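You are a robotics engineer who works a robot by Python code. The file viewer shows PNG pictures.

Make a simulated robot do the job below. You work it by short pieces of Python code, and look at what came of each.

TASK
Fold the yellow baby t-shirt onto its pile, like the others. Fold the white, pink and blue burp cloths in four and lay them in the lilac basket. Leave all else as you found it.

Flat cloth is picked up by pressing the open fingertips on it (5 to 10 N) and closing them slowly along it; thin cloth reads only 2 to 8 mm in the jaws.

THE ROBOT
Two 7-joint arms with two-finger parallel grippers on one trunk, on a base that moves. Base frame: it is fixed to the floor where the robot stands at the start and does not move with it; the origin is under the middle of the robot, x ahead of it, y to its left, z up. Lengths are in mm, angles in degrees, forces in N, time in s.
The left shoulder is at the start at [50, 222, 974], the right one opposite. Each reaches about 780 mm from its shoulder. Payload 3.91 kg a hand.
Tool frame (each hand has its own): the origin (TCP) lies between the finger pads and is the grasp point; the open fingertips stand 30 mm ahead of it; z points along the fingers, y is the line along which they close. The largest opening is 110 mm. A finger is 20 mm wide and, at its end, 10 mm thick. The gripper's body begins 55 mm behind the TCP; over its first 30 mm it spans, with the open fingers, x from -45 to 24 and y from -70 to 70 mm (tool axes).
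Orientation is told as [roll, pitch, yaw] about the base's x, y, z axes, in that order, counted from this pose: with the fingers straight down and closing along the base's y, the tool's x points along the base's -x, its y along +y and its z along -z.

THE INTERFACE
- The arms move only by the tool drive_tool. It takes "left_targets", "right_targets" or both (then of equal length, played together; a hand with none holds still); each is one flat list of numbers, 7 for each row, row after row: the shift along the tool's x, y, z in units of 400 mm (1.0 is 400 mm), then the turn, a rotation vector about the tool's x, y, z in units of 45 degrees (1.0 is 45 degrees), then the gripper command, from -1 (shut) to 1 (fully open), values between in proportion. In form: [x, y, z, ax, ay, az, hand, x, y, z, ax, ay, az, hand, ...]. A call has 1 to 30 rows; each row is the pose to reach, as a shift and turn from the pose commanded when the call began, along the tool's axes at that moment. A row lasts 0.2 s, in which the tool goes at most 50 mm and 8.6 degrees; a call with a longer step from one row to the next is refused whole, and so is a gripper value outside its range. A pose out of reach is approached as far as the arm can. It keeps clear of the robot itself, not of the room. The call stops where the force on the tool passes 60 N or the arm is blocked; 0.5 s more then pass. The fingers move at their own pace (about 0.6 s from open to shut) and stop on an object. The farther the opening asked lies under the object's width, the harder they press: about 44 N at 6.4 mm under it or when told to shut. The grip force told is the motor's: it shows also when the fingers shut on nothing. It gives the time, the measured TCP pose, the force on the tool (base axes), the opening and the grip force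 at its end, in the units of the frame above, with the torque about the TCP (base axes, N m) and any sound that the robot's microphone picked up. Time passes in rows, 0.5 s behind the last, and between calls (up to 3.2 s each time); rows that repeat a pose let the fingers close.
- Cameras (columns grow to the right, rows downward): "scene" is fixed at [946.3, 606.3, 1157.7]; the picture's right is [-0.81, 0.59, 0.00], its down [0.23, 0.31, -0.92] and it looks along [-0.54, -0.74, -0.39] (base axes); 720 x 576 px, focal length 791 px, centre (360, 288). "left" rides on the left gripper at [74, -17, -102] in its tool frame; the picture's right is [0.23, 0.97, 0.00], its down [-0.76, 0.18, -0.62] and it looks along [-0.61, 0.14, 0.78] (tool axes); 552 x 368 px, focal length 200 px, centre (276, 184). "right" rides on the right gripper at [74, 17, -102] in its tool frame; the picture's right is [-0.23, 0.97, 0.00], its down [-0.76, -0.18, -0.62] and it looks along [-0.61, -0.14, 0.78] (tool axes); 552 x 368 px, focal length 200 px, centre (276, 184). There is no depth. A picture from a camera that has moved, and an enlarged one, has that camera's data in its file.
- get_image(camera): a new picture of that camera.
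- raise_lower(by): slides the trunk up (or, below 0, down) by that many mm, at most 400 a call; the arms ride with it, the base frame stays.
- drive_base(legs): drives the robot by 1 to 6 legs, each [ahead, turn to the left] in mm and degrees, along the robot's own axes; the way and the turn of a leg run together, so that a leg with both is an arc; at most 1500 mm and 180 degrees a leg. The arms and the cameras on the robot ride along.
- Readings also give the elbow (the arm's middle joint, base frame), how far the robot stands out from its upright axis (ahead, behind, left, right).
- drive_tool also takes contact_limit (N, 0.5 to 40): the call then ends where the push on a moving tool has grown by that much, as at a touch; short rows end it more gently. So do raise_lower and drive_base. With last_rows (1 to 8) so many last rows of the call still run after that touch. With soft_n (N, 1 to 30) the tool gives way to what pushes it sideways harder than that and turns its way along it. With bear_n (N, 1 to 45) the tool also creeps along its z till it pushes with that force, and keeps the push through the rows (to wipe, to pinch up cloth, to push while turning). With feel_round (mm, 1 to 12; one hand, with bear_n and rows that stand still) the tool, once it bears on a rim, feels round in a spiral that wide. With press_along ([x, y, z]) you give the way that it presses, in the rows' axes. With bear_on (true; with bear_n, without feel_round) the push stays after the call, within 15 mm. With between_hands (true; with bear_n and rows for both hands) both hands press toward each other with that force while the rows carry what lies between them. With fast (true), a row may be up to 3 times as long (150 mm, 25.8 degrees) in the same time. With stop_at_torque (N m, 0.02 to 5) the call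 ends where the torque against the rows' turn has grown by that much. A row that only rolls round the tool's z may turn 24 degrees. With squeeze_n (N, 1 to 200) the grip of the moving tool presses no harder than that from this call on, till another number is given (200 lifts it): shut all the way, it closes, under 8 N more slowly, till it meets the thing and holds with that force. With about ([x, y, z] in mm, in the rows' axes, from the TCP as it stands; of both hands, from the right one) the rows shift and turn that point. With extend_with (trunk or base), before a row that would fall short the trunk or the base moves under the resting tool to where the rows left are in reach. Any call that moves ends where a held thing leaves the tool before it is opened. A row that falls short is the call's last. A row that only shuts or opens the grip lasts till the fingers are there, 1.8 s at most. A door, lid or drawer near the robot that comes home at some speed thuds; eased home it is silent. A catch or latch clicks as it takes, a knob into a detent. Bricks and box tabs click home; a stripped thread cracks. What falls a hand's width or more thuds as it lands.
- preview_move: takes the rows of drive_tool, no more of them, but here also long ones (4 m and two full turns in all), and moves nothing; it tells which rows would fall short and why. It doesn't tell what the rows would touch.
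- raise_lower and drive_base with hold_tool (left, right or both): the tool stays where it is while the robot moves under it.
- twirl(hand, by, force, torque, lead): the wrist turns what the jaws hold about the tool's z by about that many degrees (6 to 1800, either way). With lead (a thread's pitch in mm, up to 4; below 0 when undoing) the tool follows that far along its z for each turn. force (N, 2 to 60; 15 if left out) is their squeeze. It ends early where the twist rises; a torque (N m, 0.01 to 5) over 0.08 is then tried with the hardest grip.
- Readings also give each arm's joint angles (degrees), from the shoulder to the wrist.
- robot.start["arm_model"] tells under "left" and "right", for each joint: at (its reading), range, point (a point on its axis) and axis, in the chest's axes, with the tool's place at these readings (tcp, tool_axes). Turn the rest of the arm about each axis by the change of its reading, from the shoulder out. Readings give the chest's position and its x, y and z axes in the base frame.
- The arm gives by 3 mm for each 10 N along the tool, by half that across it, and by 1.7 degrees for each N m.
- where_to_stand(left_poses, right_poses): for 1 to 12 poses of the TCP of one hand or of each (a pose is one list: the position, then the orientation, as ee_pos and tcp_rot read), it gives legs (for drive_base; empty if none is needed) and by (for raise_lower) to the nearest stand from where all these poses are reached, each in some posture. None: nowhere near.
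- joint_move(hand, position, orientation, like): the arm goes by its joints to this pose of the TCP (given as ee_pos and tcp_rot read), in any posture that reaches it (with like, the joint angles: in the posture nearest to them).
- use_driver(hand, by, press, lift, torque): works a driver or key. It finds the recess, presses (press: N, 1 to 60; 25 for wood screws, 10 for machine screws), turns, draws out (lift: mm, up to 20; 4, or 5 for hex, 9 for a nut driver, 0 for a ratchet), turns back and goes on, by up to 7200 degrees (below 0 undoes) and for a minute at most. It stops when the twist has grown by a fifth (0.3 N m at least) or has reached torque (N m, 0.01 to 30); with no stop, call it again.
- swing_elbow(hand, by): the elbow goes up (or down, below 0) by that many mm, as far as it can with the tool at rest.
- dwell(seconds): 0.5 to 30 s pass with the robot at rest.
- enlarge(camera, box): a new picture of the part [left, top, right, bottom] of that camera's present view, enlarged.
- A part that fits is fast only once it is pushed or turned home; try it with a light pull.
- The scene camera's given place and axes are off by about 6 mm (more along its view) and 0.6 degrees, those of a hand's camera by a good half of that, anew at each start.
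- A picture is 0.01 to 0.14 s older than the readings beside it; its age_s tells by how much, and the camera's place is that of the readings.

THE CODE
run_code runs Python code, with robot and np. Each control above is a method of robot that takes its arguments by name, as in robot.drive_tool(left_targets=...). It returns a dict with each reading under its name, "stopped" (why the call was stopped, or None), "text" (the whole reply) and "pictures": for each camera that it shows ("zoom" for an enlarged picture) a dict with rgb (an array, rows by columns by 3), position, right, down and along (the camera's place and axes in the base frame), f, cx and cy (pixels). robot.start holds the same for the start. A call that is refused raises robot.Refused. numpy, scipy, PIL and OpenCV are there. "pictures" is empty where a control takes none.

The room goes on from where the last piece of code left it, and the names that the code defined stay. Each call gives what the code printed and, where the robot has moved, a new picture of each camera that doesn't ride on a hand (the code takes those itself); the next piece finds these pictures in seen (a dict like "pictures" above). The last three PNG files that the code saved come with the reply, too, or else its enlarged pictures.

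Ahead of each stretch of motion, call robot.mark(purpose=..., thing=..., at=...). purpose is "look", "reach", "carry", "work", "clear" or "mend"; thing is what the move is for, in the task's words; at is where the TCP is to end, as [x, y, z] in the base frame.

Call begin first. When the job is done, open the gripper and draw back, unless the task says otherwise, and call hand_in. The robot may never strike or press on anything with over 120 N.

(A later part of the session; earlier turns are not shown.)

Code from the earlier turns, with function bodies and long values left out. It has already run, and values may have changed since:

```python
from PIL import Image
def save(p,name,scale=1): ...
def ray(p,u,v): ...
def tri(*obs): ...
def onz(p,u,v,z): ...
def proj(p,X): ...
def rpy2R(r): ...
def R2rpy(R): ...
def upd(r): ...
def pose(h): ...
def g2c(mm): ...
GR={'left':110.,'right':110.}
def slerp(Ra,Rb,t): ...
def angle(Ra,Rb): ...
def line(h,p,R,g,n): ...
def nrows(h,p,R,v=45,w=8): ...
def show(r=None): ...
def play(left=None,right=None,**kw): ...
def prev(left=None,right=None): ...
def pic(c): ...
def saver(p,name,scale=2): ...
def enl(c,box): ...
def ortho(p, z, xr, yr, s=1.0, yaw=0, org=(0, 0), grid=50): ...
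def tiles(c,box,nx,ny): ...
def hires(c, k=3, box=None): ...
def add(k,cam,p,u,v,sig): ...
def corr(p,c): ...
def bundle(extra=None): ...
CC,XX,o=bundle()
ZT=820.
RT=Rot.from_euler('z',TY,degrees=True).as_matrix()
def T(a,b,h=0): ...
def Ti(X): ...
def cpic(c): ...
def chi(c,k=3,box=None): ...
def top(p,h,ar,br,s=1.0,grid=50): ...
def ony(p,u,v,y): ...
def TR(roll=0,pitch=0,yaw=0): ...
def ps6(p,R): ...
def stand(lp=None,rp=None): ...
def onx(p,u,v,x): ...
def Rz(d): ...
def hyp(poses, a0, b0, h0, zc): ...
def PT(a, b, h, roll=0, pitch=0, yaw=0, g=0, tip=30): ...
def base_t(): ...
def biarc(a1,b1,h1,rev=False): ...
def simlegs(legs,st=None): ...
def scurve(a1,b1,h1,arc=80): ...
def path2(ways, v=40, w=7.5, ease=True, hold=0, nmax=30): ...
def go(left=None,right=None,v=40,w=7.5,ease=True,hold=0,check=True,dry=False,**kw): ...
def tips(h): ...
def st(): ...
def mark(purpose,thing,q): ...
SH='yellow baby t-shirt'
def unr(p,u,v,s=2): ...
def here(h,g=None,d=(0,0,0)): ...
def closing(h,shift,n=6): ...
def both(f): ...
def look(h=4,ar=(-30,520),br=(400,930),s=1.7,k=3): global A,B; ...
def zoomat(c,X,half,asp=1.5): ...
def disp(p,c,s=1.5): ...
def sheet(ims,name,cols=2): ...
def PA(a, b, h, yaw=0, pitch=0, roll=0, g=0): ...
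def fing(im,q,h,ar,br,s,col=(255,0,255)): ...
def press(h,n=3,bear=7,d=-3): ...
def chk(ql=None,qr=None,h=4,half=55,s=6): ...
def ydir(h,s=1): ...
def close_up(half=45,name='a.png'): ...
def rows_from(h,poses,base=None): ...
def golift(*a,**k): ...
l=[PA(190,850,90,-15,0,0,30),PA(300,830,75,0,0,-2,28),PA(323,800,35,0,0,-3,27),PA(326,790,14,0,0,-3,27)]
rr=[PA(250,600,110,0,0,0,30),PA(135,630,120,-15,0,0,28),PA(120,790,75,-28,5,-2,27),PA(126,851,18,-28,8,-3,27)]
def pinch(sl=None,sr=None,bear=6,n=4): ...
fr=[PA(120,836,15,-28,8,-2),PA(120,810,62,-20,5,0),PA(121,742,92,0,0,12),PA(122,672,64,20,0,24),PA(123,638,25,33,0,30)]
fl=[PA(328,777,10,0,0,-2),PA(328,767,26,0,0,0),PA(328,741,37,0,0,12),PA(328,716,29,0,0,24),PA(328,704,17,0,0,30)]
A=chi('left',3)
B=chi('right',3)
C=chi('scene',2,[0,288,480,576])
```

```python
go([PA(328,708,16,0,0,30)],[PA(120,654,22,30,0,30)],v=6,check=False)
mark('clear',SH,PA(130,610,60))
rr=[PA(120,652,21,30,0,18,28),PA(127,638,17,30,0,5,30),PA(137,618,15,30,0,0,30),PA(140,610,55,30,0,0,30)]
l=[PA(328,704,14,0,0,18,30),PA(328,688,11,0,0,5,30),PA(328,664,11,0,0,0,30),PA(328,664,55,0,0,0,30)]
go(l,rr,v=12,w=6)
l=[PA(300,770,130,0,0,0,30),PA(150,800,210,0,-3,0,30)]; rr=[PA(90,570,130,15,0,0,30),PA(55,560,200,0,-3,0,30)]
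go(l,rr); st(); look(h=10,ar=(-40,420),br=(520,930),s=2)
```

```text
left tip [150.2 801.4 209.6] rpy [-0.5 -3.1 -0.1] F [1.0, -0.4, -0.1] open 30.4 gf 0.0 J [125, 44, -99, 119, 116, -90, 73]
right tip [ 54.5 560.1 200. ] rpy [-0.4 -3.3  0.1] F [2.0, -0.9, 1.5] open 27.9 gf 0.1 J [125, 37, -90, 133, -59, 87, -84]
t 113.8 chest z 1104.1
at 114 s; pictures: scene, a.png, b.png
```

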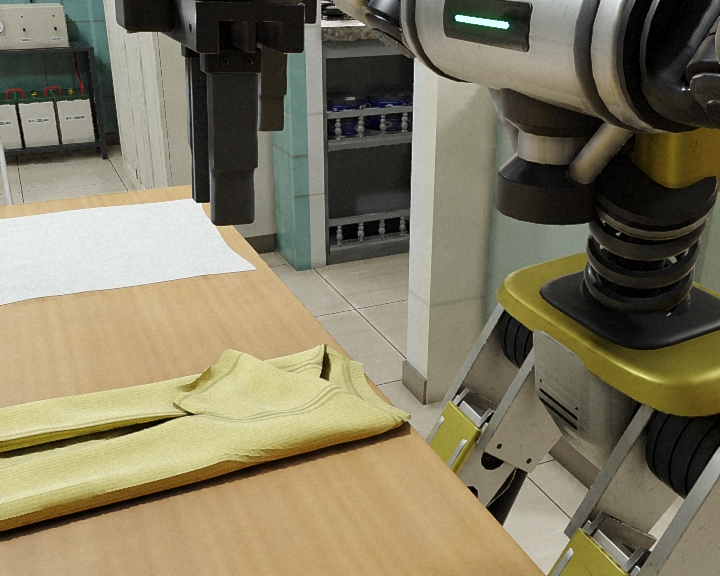

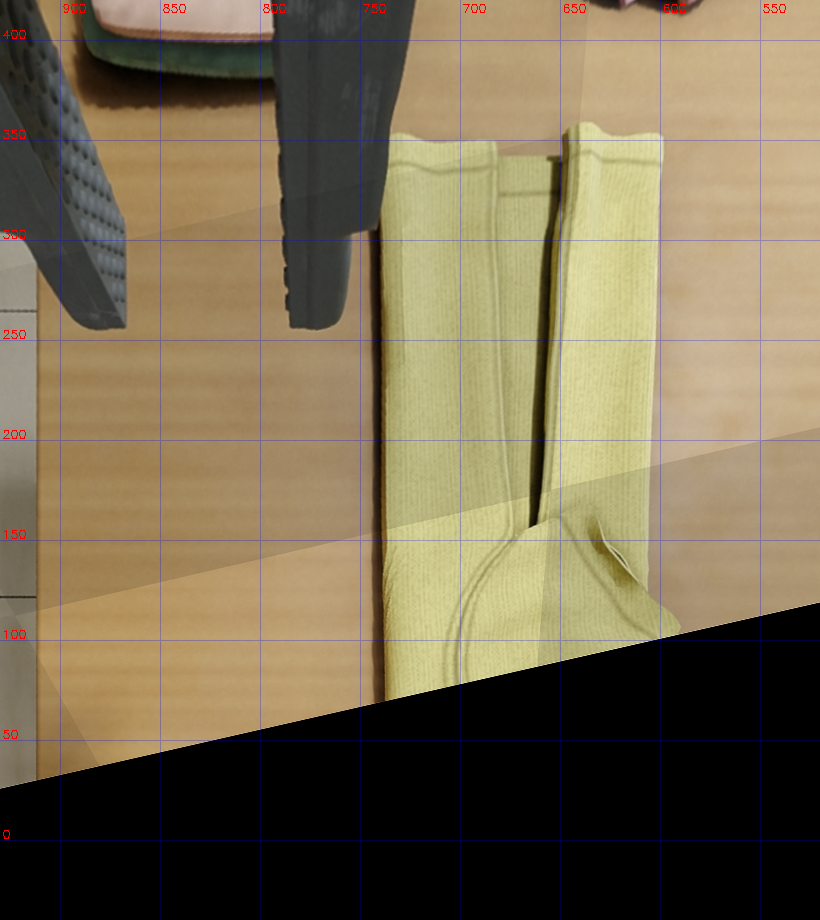

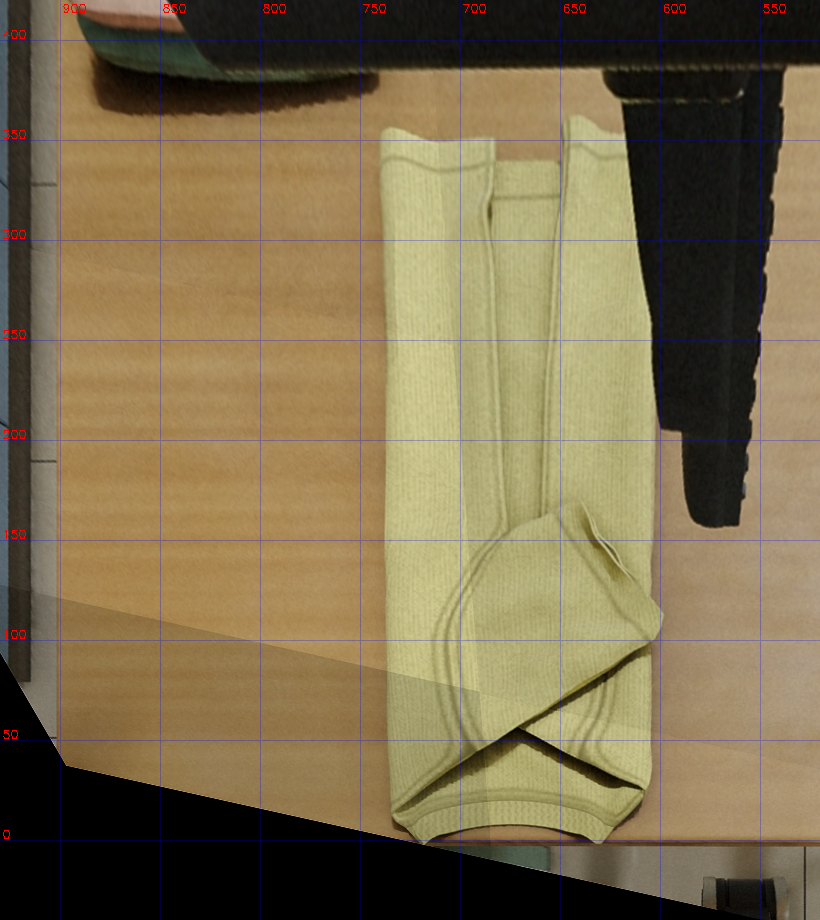

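```python
rr=[PA(35,635,100,-55,0,0,30),PA(18,672,16,-90,0,1.5,30)]
fold=[PA(30,672,3,-90,0,1.5),PA(42,672,78,-90),PA(90,672,134,-90),PA(165,671,153,-90),PA(240,670,134,-90),PA(297,670,80,-90,0,-6),PA(318,670,28,-90,0,-10),PA(365,670,24,-90,0,5)]
l=[PA(190,850,205,0,-3,0,30),PA(215,885,200,-10,-3,0,30)]
go(l+[l[-1]]*len(fold),rr+fold,dry=True)
mark('reach',SH,rr[-1]); go(l,rr); st()
chk(None,PA(18,672,3,-90,0,1.5,30),half=75,s=5)
```

```text
PREVIEW (32 rows): every row is in reach
left tip [215.1 884.9 199.9] rpy [  0.3  -2.9 -10.1] F [-0.1, -0.5, -1.5] open 30.4 gf 0.1 J [121, 53, -102, 107, 109, -94, 43]
right tip [ 18.1 673.4  16.1] rpy [  1.6   0.3 -90.1] F [2.3, -0.3, 2.4] open 27.9 gf 0.0 J [119, -4, -118, 128, -84, 50, 33]
t 117.3 chest z 1103.8
at 117 s; pictures: scene, a.png
```

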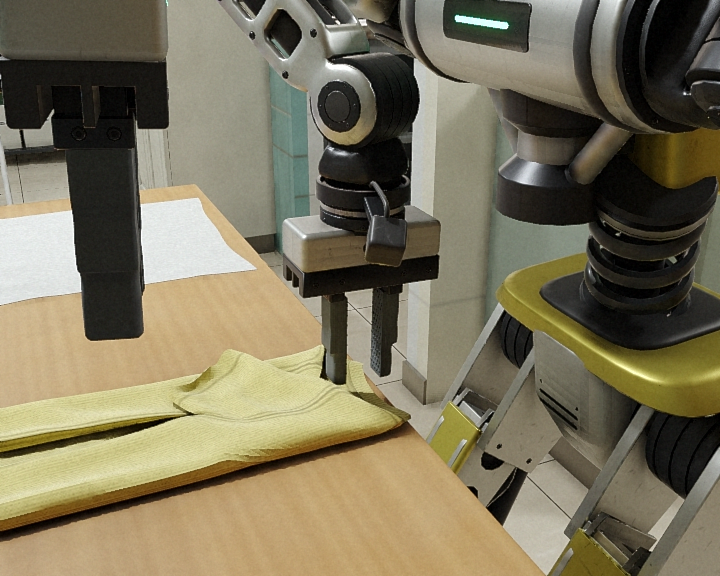

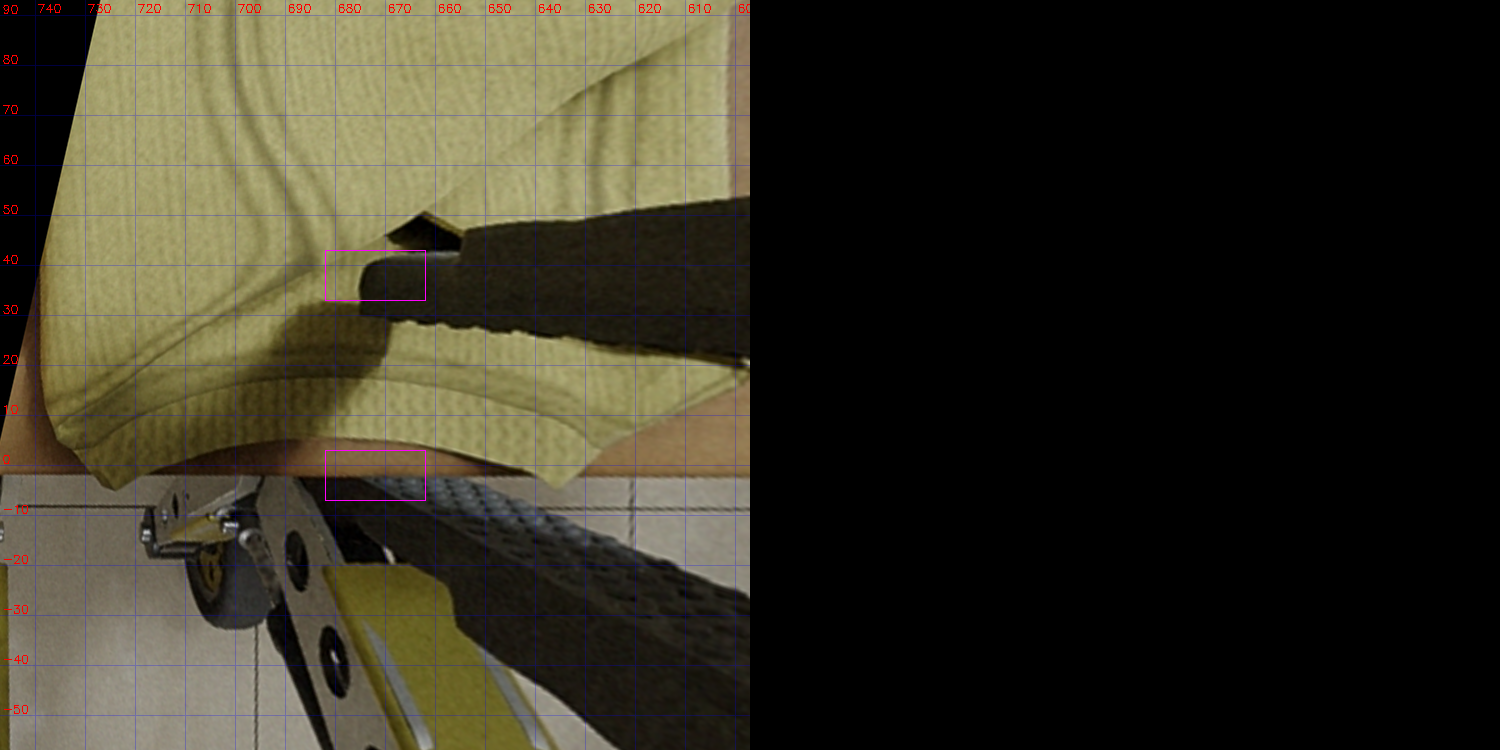

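```python
GR['right']=28
go(None,[PA(15,670,7,-90,0,1.5,28)],v=10,check=False)
mark('work',SH,PA(28,670,3,-90)); r=pinch(None,1)
a_=disp(zoomat('right',T(28,670,8),45),'right',1.3); b_=disp(zoomat('scene',T(28,670,8),60),'scene',0.85); sheet([a_,b_],'a.png')
```

```text
left tip [215.2 884.8 200. ] rpy [  0.3  -3.  -10. ] F [-0.1, -0.4, -1.5] open 30.4 gf 0.1 J [121, 53, -102, 107, 109, -94, 43]
right tip [ 27.5 669.7   3.8] rpy [  1.4  -0.1 -90.1] F [-1.2, -0.3, 1.7] open 0.0 gf 34.1 J [118, -4, -120, 127, -85, 50, 31]
t 120.1 chest z 1103.8
at 120 s; pictures: scene, a.png
```

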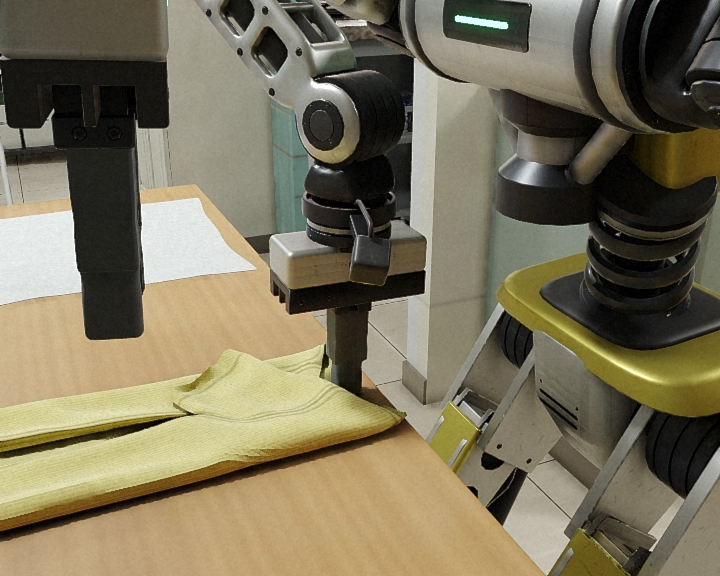

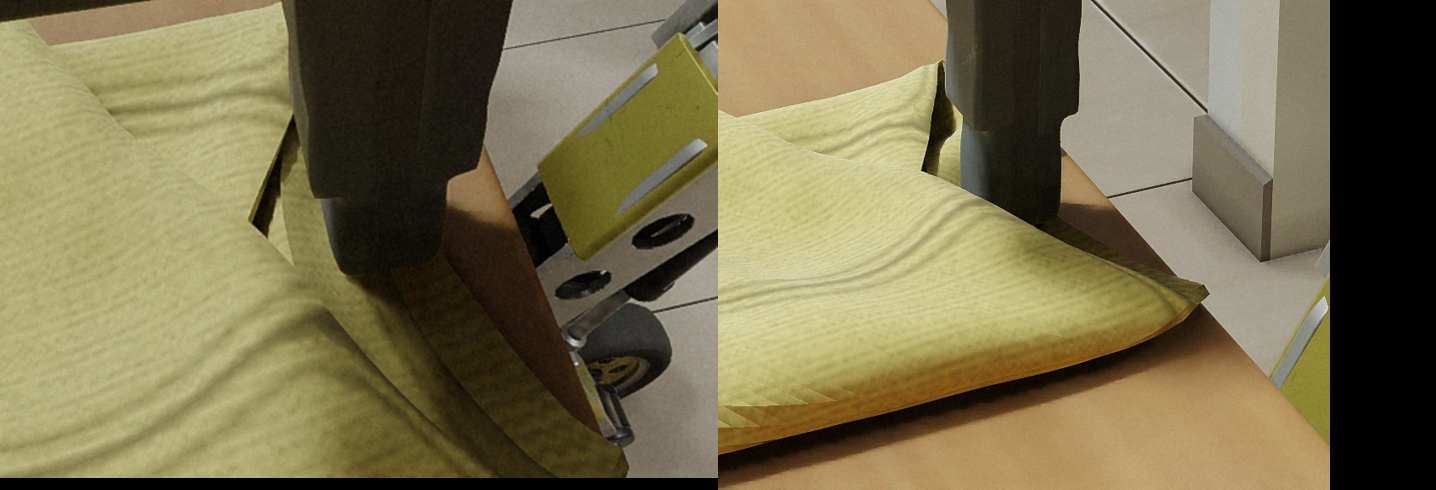

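```python
def down(h,target=2.2,f=6):
    # by position: sink the aim under the height at which the cloth is pressed flat
    d=target-0.3*f-tips(h)[2]
    return [here(h,d=(0,0,d*0.6)),here(h,d=(0,0,d))]
mark('mend',SH,PA(28,670,3,-90))
d=down('right',2.2,3); q=d[-1]
play(right=d+[(q[0]+RT@np.array([-x,0,0]),q[1],0) for x in(5,10,15)]); st()
golift(None,[PA(13,670,9,-90,0,2,8),PA(15,670,8,-90,0,2,28)],v=3,ease=False,check=False); st()
chk(None,PA(15,670,3,-90,0,2,28),half=60,s=6)
```

```text
left tip [215.  884.8 199.9] rpy [  0.3  -2.9 -10. ] F [-0.2, -0.6, -1.5] open 30.4 gf 0.1 J [121, 53, -102, 107, 109, -94, 43]
right tip [ 13.  669.9   1.9] rpy [  1.5  -0.1 -90.1] F [2.6, -0.8, 4.3] open 0.0 gf 34.7 J [118, -6, -120, 128, -87, 50, 35]
t 121.6 chest z 1103.8
left tip [215.2 884.8 200. ] rpy [  0.3  -2.9 -10. ] F [0.2, -0.9, -1.4] open 30.4 gf 0.1 J [121, 53, -102, 107, 109, -94, 43]
right tip [ 13.9 670.3   8.5] rpy [  1.8   0.1 -90.1] F [1.2, -0.7, 0.6] open 27.9 gf 0.0 J [118, -5, -119, 129, -86, 50, 35]
t 122.7 chest z 1103.8
at 123 s; pictures: scene, a.png
```

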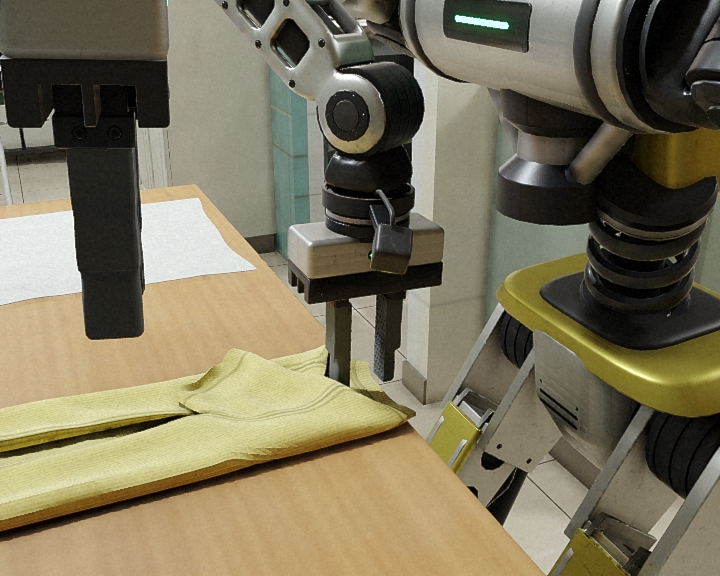

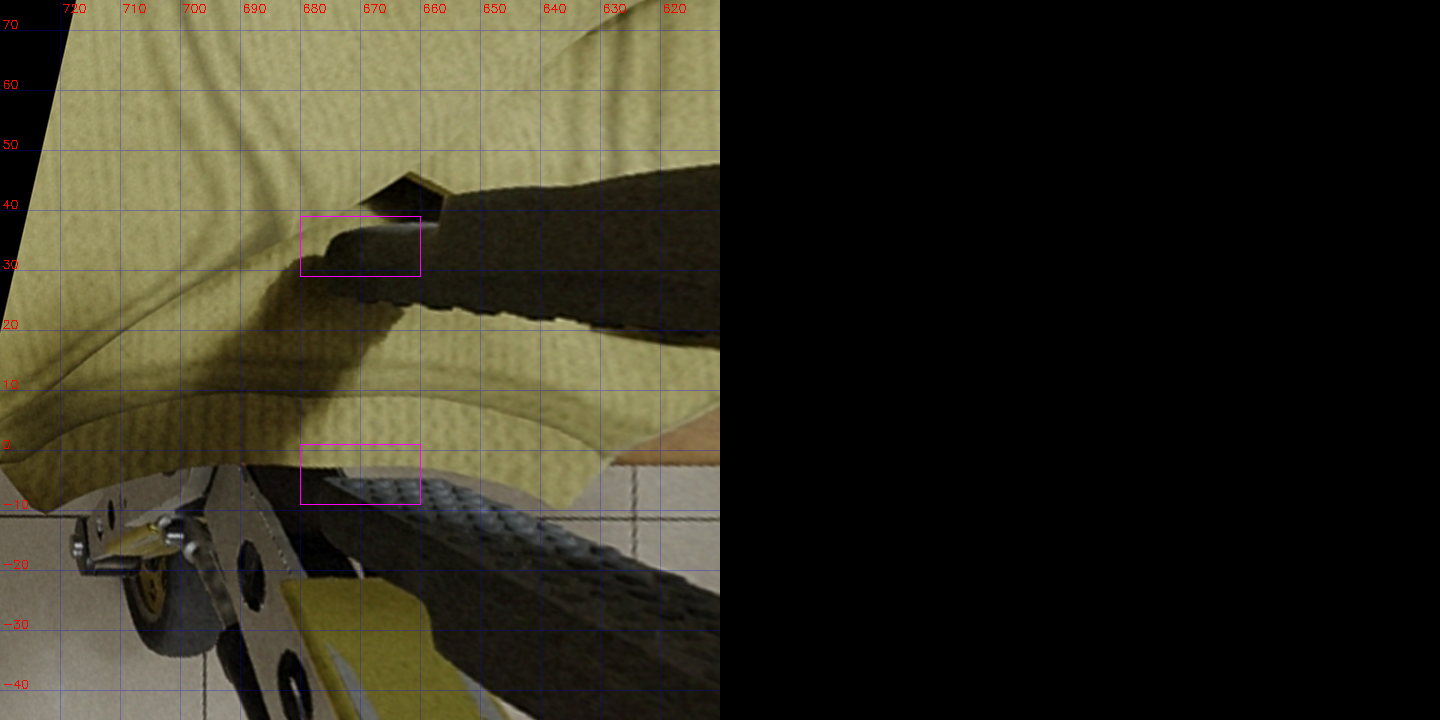

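```python
go(None,[PA(8,669,7,-90,0,1.2,28)],v=8,check=False)
play(right=down('right',2.2,7)); st()
mark('work',SH,PA(20,669,3,-90))
play(right=closing('right',ydir('right',1)*12.5,4)[:-1]); st()
a_=disp(zoomat('right',T(20,670,8),45),'right',1.3); b_=disp(zoomat('scene',T(20,670,8),60),'scene',0.85); sheet([a_,b_],'a.png')
```

```text
left tip [215.  884.8 200.2] rpy [  0.3  -3.  -10. ] F [0.0, -0.7, -1.4] open 30.4 gf 0.0 J [121, 53, -102, 107, 109, -94, 43]
right tip [  8.6 668.4   1.4] rpy [  1.2  -0.2 -89.6] F [0.9, 0.1, 6.0] open 27.9 gf 0.1 J [117, -6, -120, 129, -87, 50, 36]
t 124.1 chest z 1103.9
left tip [214.9 884.9 200.1] rpy [  0.3  -3.  -10. ] F [0.1, -0.8, -1.4] open 30.4 gf 0.0 J [121, 53, -102, 107, 109, -94, 43]
right tip [ 20.1 668.8   1.7] rpy [  1.    0.  -89.6] F [-0.8, -0.6, 3.5] open 2.2 gf 44.3 J [117, -4, -120, 128, -86, 50, 32]
t 125.2 chest z 1103.8
at 125 s; pictures: scene, a.png
```

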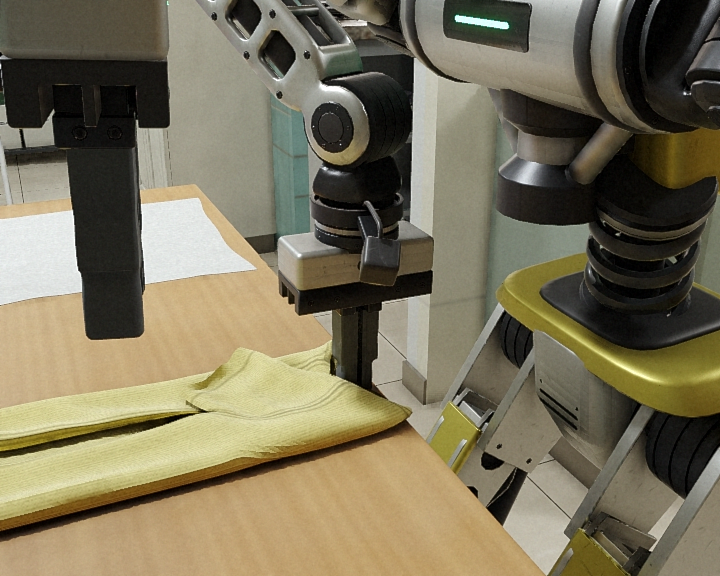

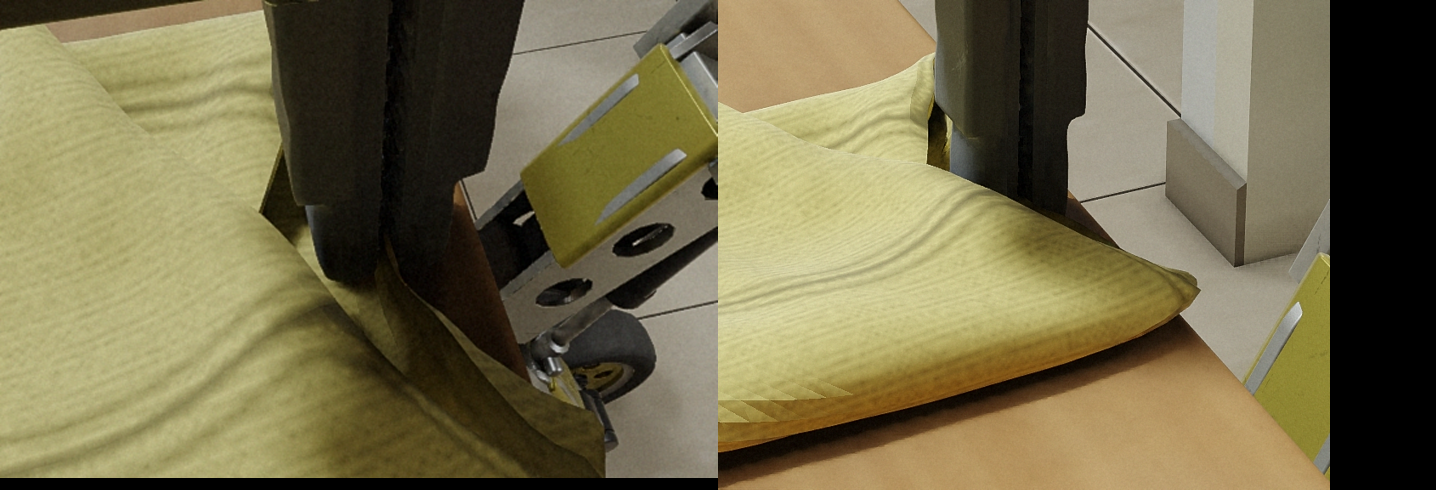

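```python
fold=[PA(22,669,25,-90),PA(36,669,78,-90),PA(82,669,132,-90),PA(160,669,152,-90)]
mark('work',SH,PA(318,670,28,-90)); golift(None,fold,v=20); st()
saver(cpic('left'),'a.png',2); saver(cpic('right'),'b.png',2)
```

```text
left tip [215.2 884.7 199.9] rpy [  0.3  -2.9 -10. ] F [0.0, -1.0, -1.1] open 30.4 gf 0.0 J [121, 53, -102, 107, 109, -95, 43]
right tip [160.4 667.9 150.7] rpy [  0.3  -0.2 -90.1] F [0.9, -0.4, -0.1] open 2.2 gf 43.8 J [122, 12, -107, 102, -61, 75, -8]
t 128.4 chest z 1103.3
at 129 s; pictures: scene, a.png, b.png
```

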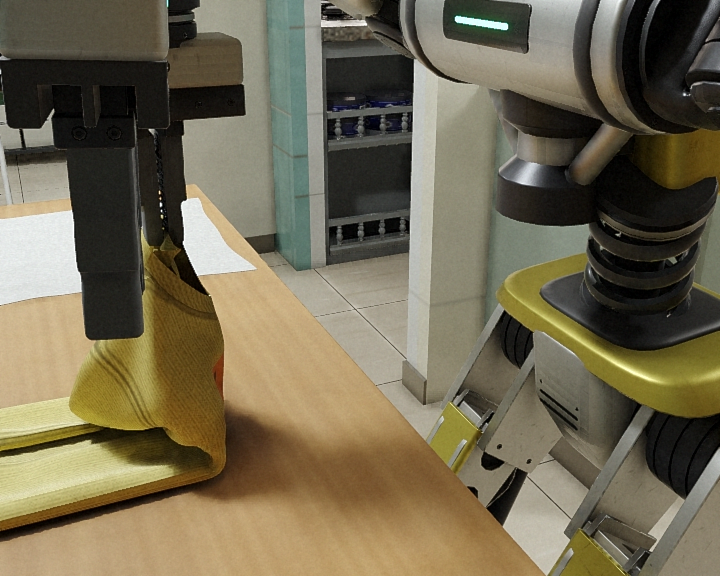

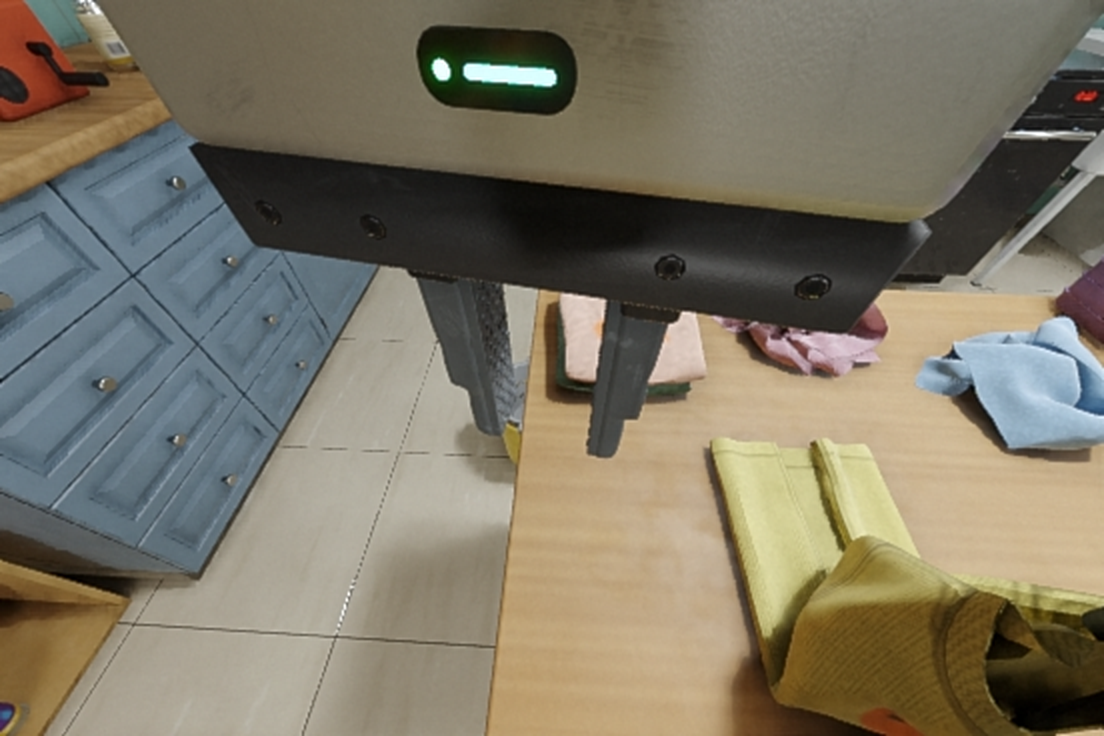

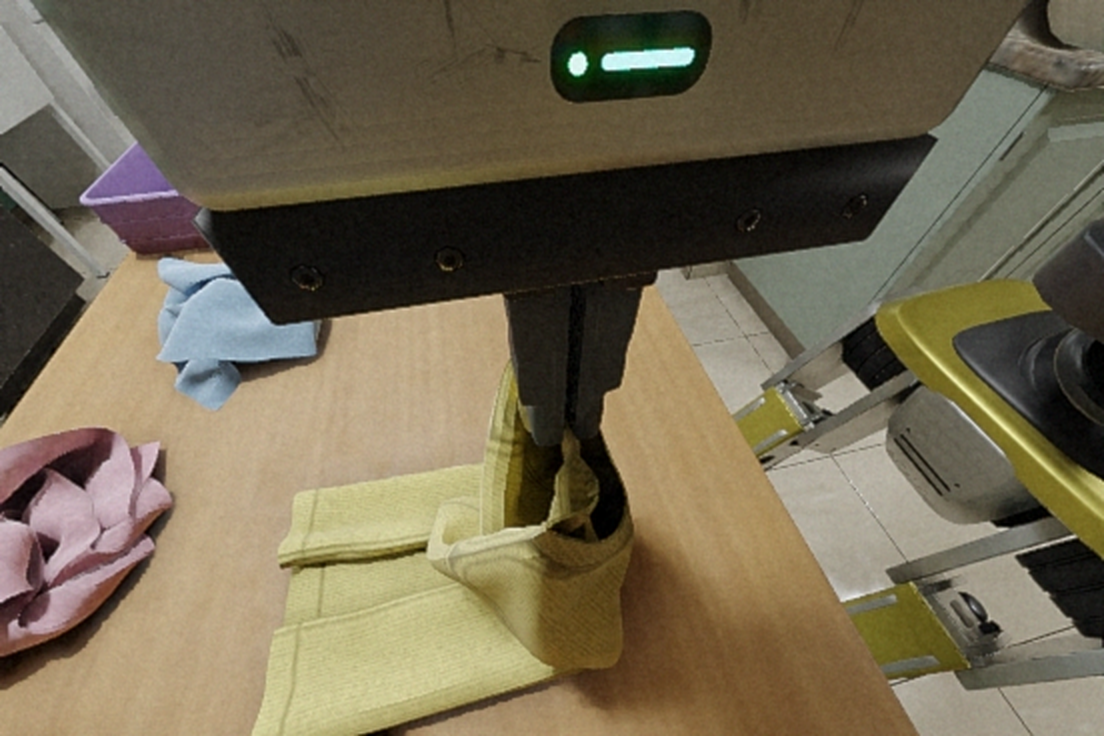

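```python
C=corr(enl('scene',[0,220,330,540]),CC['scene']); save(C,'a.png',1.3)
Z=zoomat('left',T(200,670,70),130); Image.fromarray(disp(Z,'left',2)).save('b.png')
Z2=zoomat('right',T(190,670,90),70); Image.fromarray(disp(Z2,'right',2)).save('c.png')
A=cpic('left'); print('hem',Ti(onz(A,*unr(A,712,440),ZT+8)),Ti(onz(A,*unr(A,868,446),ZT+8)))
```

```text
hem [333.7 737.2   8. ] [335.  594.4   8. ]
at 129 s; pictures: a.png, b.png, c.png
```

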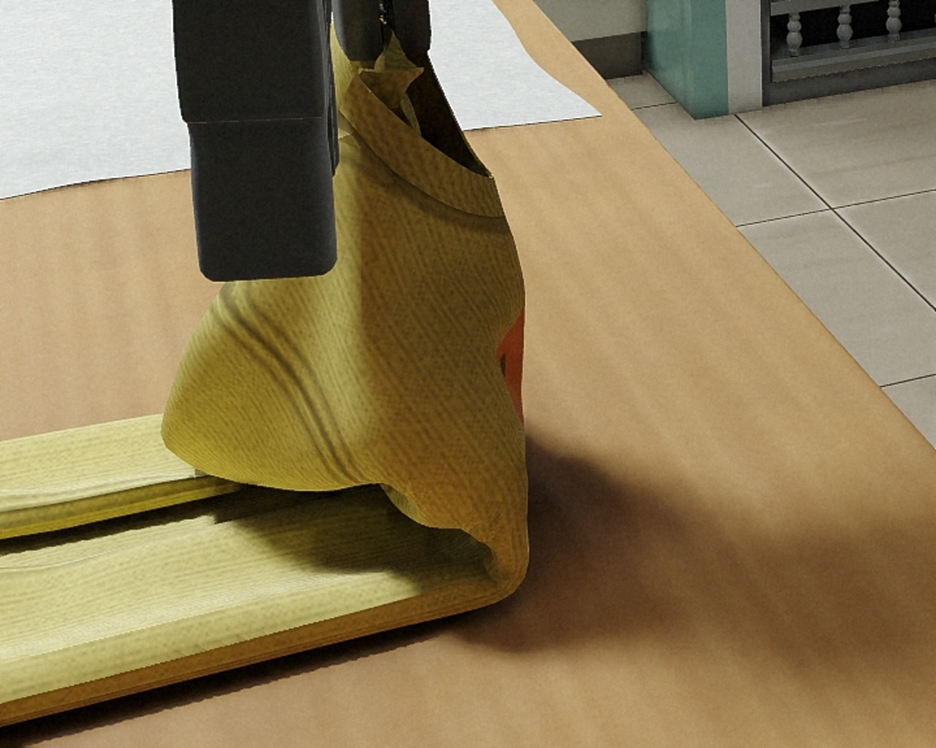

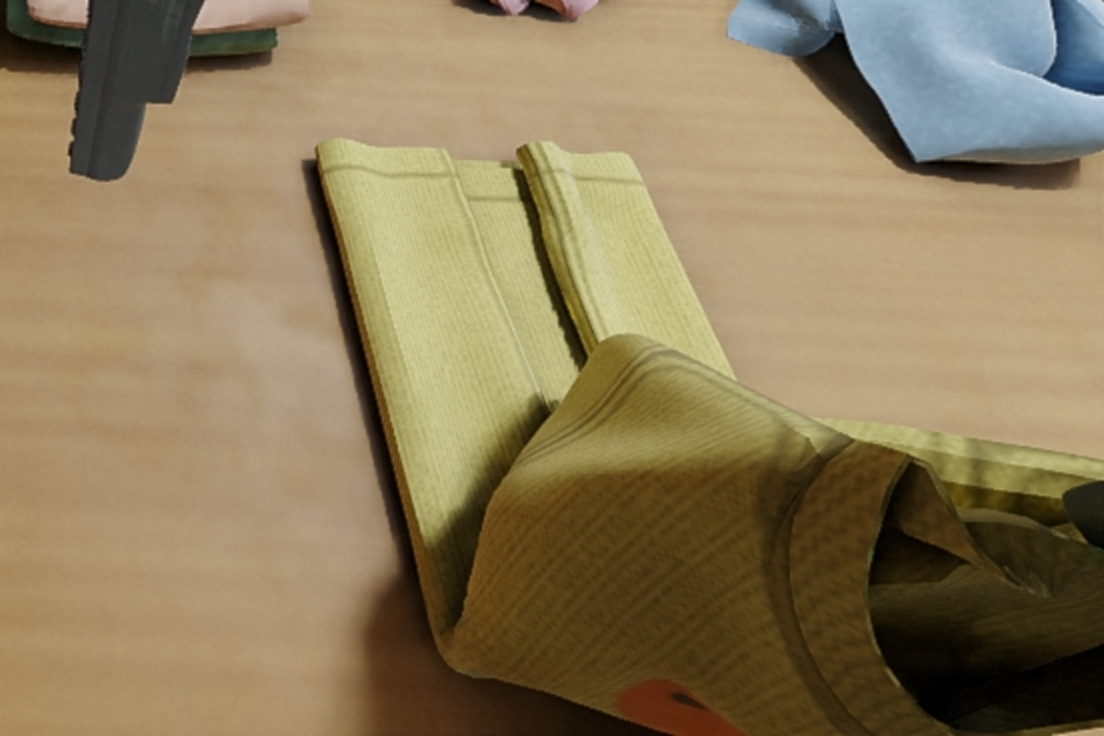

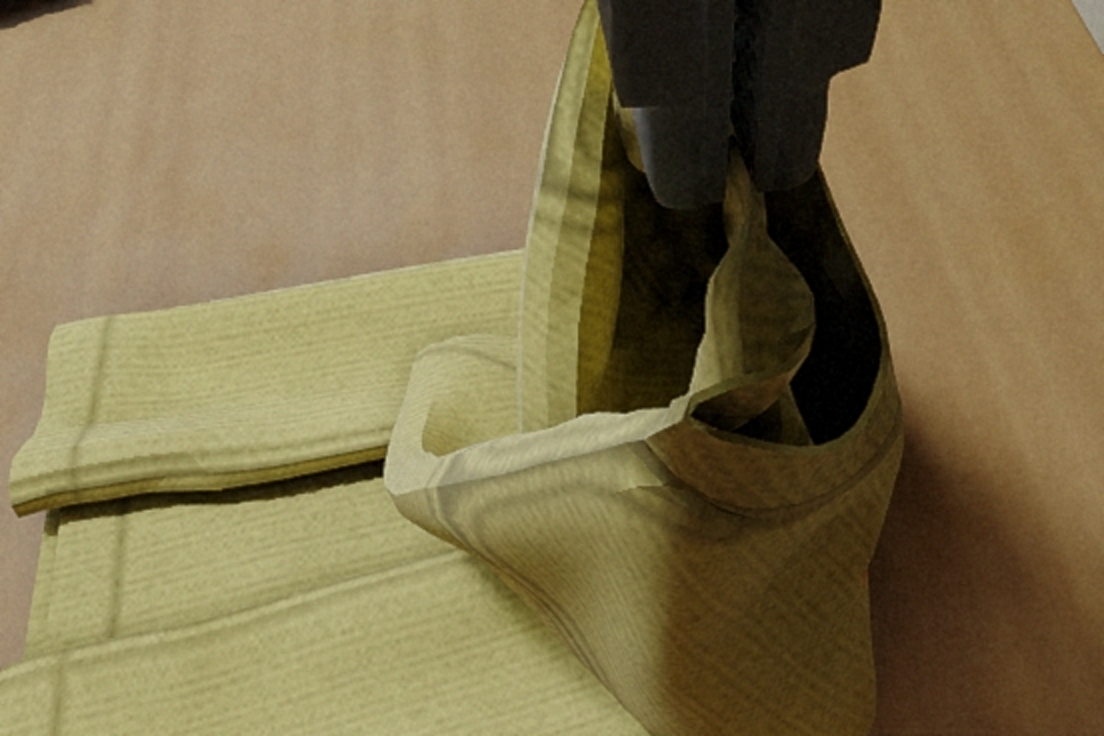

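```python
fold=[PA(205,655,142,-90),PA(258,648,108,-90,0,-4),PA(296,658,68,-90,0,-8)]
go(None,fold,v=16); st()
C=corr(enl('scene',[0,280,330,560]),CC['scene']); save(C,'a.png',1.3)
Z=zoomat('left',T(250,670,30),130); Image.fromarray(disp(Z,'left',2)).save('b.png')
saver(cpic('right'),'c.png',2)
```

```text
left tip [215.1 884.8 200.1] rpy [  0.4  -3.  -10. ] F [0.1, -0.7, -1.0] open 30.4 gf 0.1 J [121, 53, -102, 107, 109, -95, 43]
right tip [295.2 658.5  67.6] rpy [ -7.8   0.1 -90. ] F [2.7, 0.9, -0.3] open 2.2 gf 43.9 J [102, 2, -112, 60, -62, 83, -38]
t 131.9 chest z 1103.3
at 133 s; pictures: scene, a.png, b.png, c.png
```

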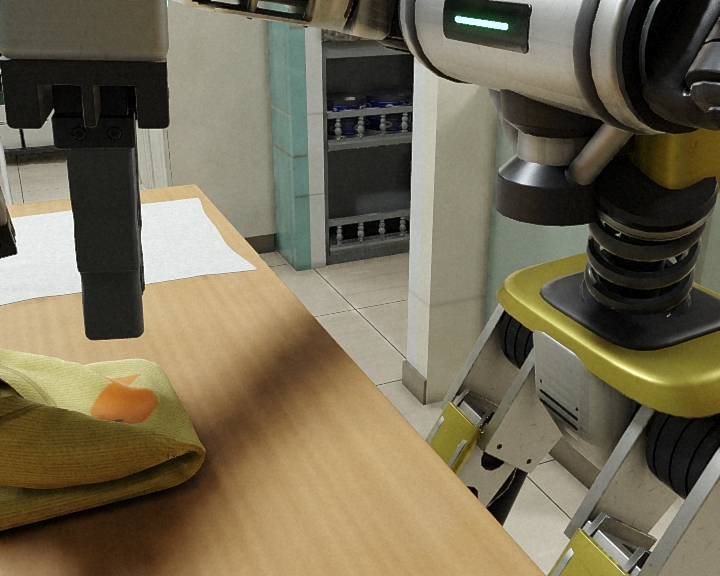

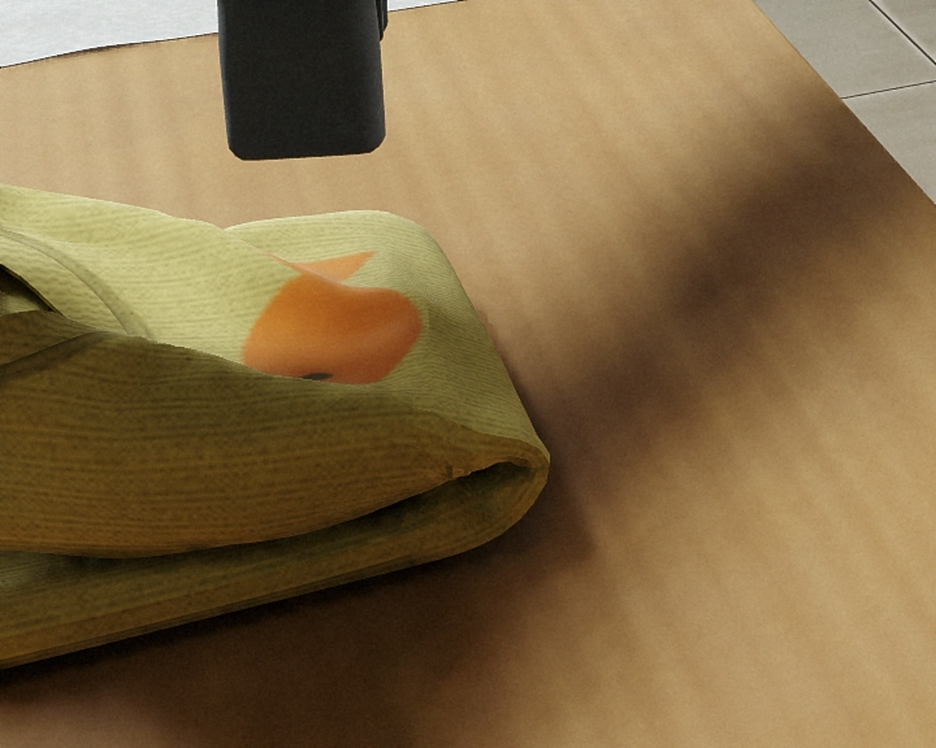

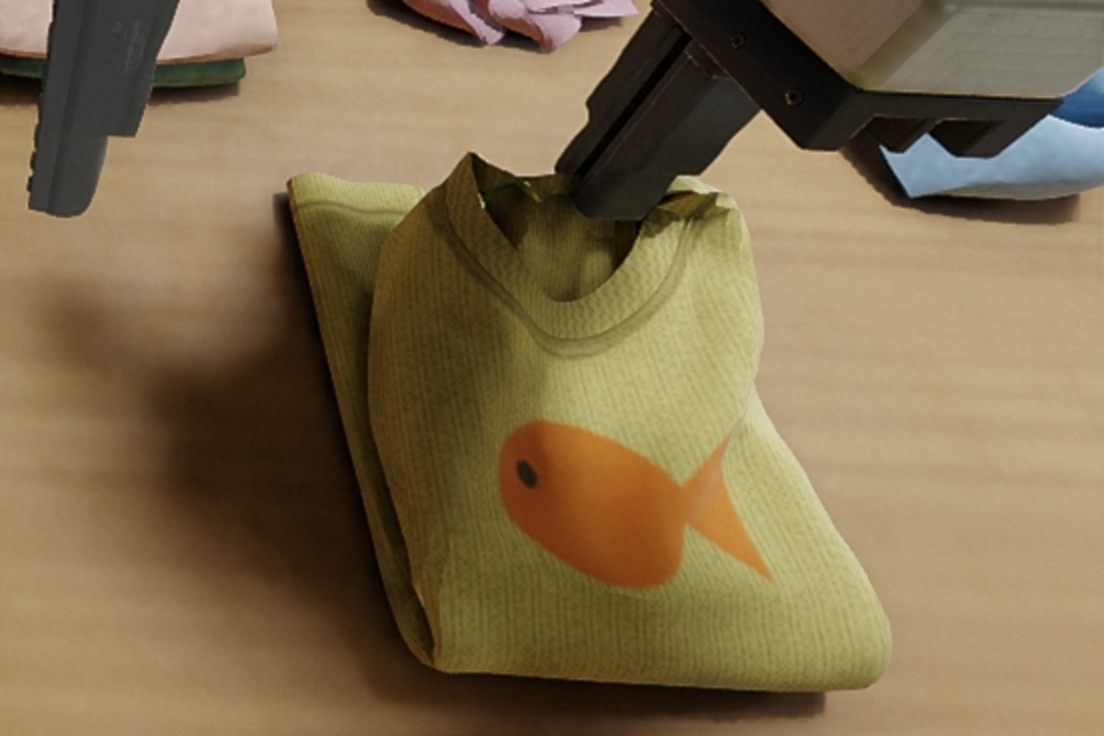

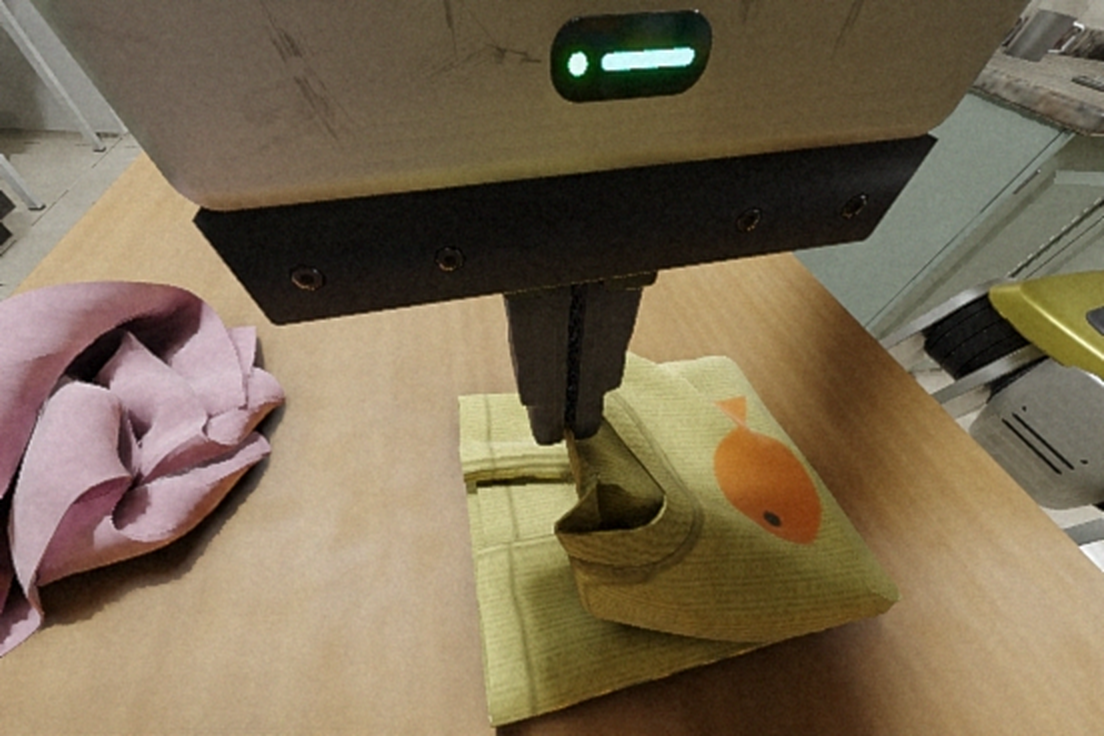

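```python
go(None,[PA(316,668,46,-90,0,-9),PA(330,672,24,-90,0,-8)],v=10); st()
A=chi('left',3); B=chi('right',3)
sheet([top(A,15,(120,400),(560,800),2.8),top(B,15,(120,400),(560,800),2.8)],'a.png',2)
Z=zoomat('left',T(250,670,30),130); Image.fromarray(disp(Z,'left',2)).save('b.png')
```

```text
left tip [215.1 884.9 200. ] rpy [  0.3  -3.  -10. ] F [0.2, -0.4, -1.1] open 30.4 gf 0.1 J [121, 53, -102, 107, 109, -95, 43]
right tip [330.4 672.6  24. ] rpy [ -8.3  -0.3 -90. ] F [1.0, -1.6, 0.6] open 2.2 gf 43.9 J [93, -9, -113, 36, -64, 85, -49]
t 134.4 chest z 1103.3
at 135 s; pictures: scene, a.png, b.png
```

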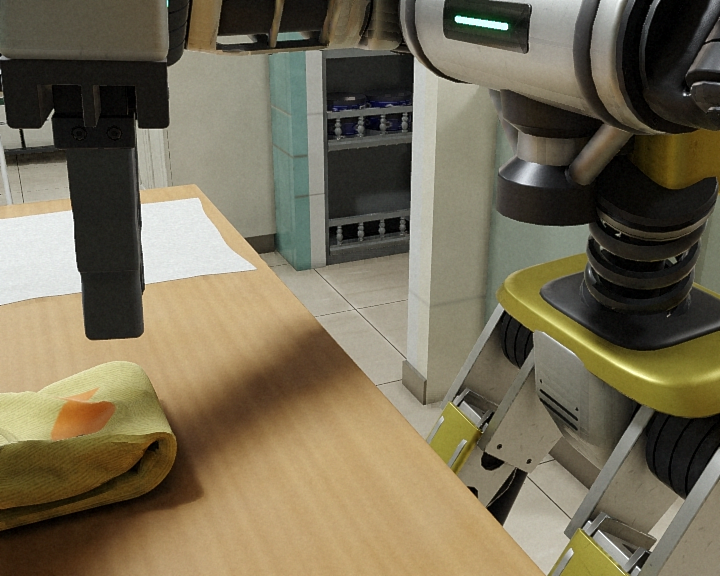

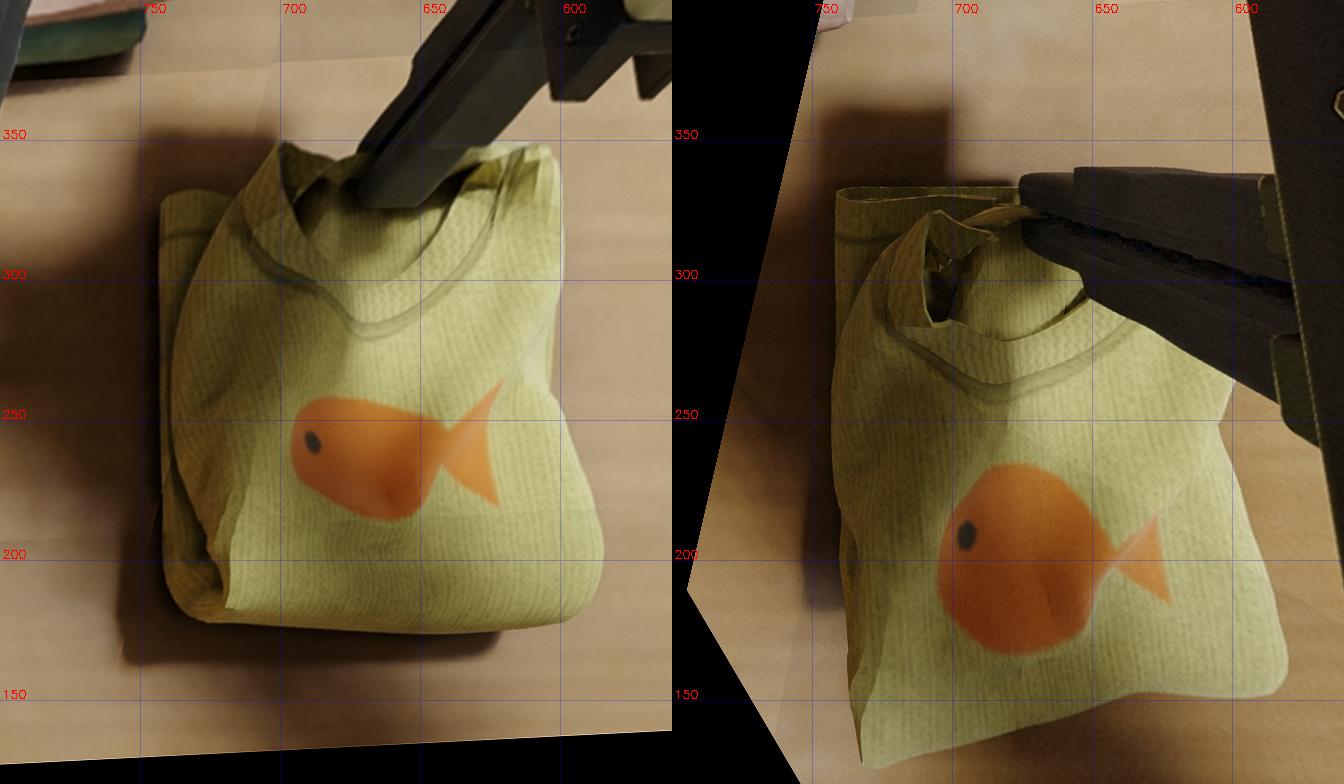

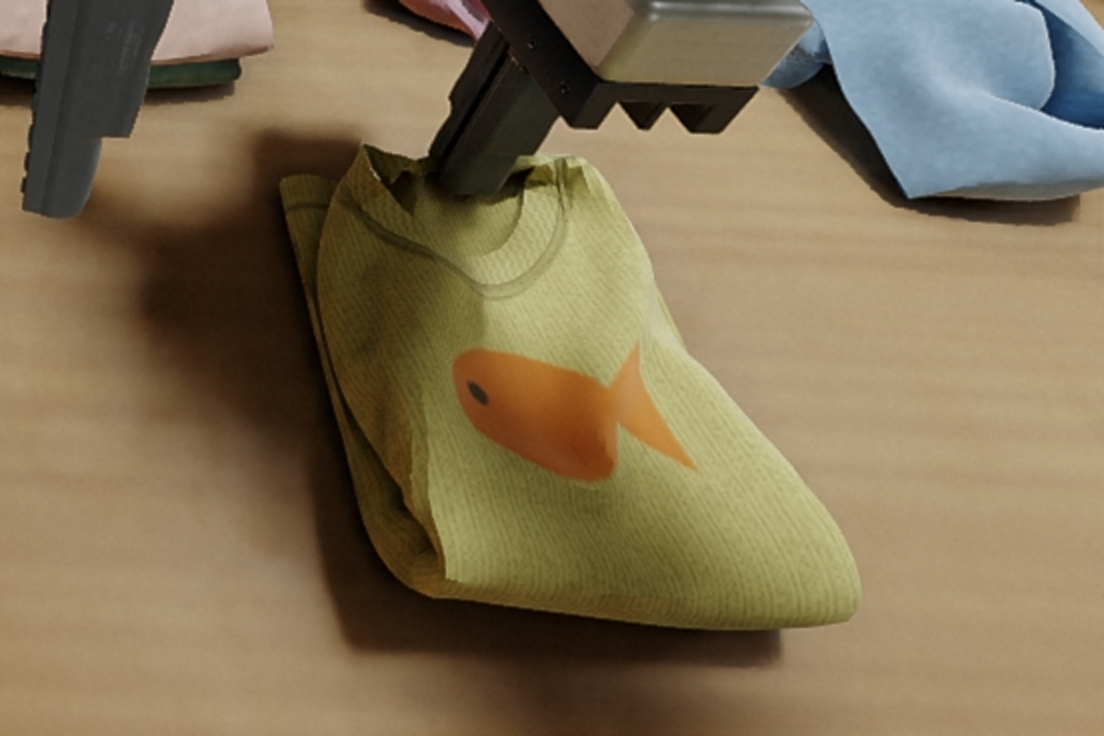

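```python
mark('clear',SH,PA(300,600,130,-60))
rr=[PA(333,672,21,-90,0,-6,26),PA(350,672,15,-90,0,0,28),PA(374,672,12,-90,0,7,28),PA(376,668,55,-90,0,10,28)]
go(None,rr,v=11,w=6)
go(None,[PA(330,610,115,-55,0,3,40),PA(215,560,150,10,0,0,60)]); st()
A=chi('left',3); B=chi('right',3)
sheet([top(A,20,(120,400),(560,800),2.8),top(B,20,(120,400),(560,800),2.8)],'a.png',2)
sheet([disp(zoomat('left',T(250,670,20),110),'left',1.4),disp(zoomat('right',T(250,670,20),110),'right',1.4),disp(zoomat('scene',T(225,690,20),80),'scene',0.9)],'b.png')
```

```text
left tip [215.1 884.7 200.1] rpy [  0.3  -3.  -10. ] F [0.4, 0.0, -0.7] open 30.4 gf 0.0 J [121, 53, -102, 107, 109, -95, 43]
right tip [214.3 560.2 151. ] rpy [-0.2  0.   9.7] F [2.3, 0.3, 0.3] open 60.5 gf 0.1 J [115, 30, -104, 103, -70, 85, -121]
t 140.8 chest z 1103.1
at 141 s; pictures: scene, a.png, b.png
```

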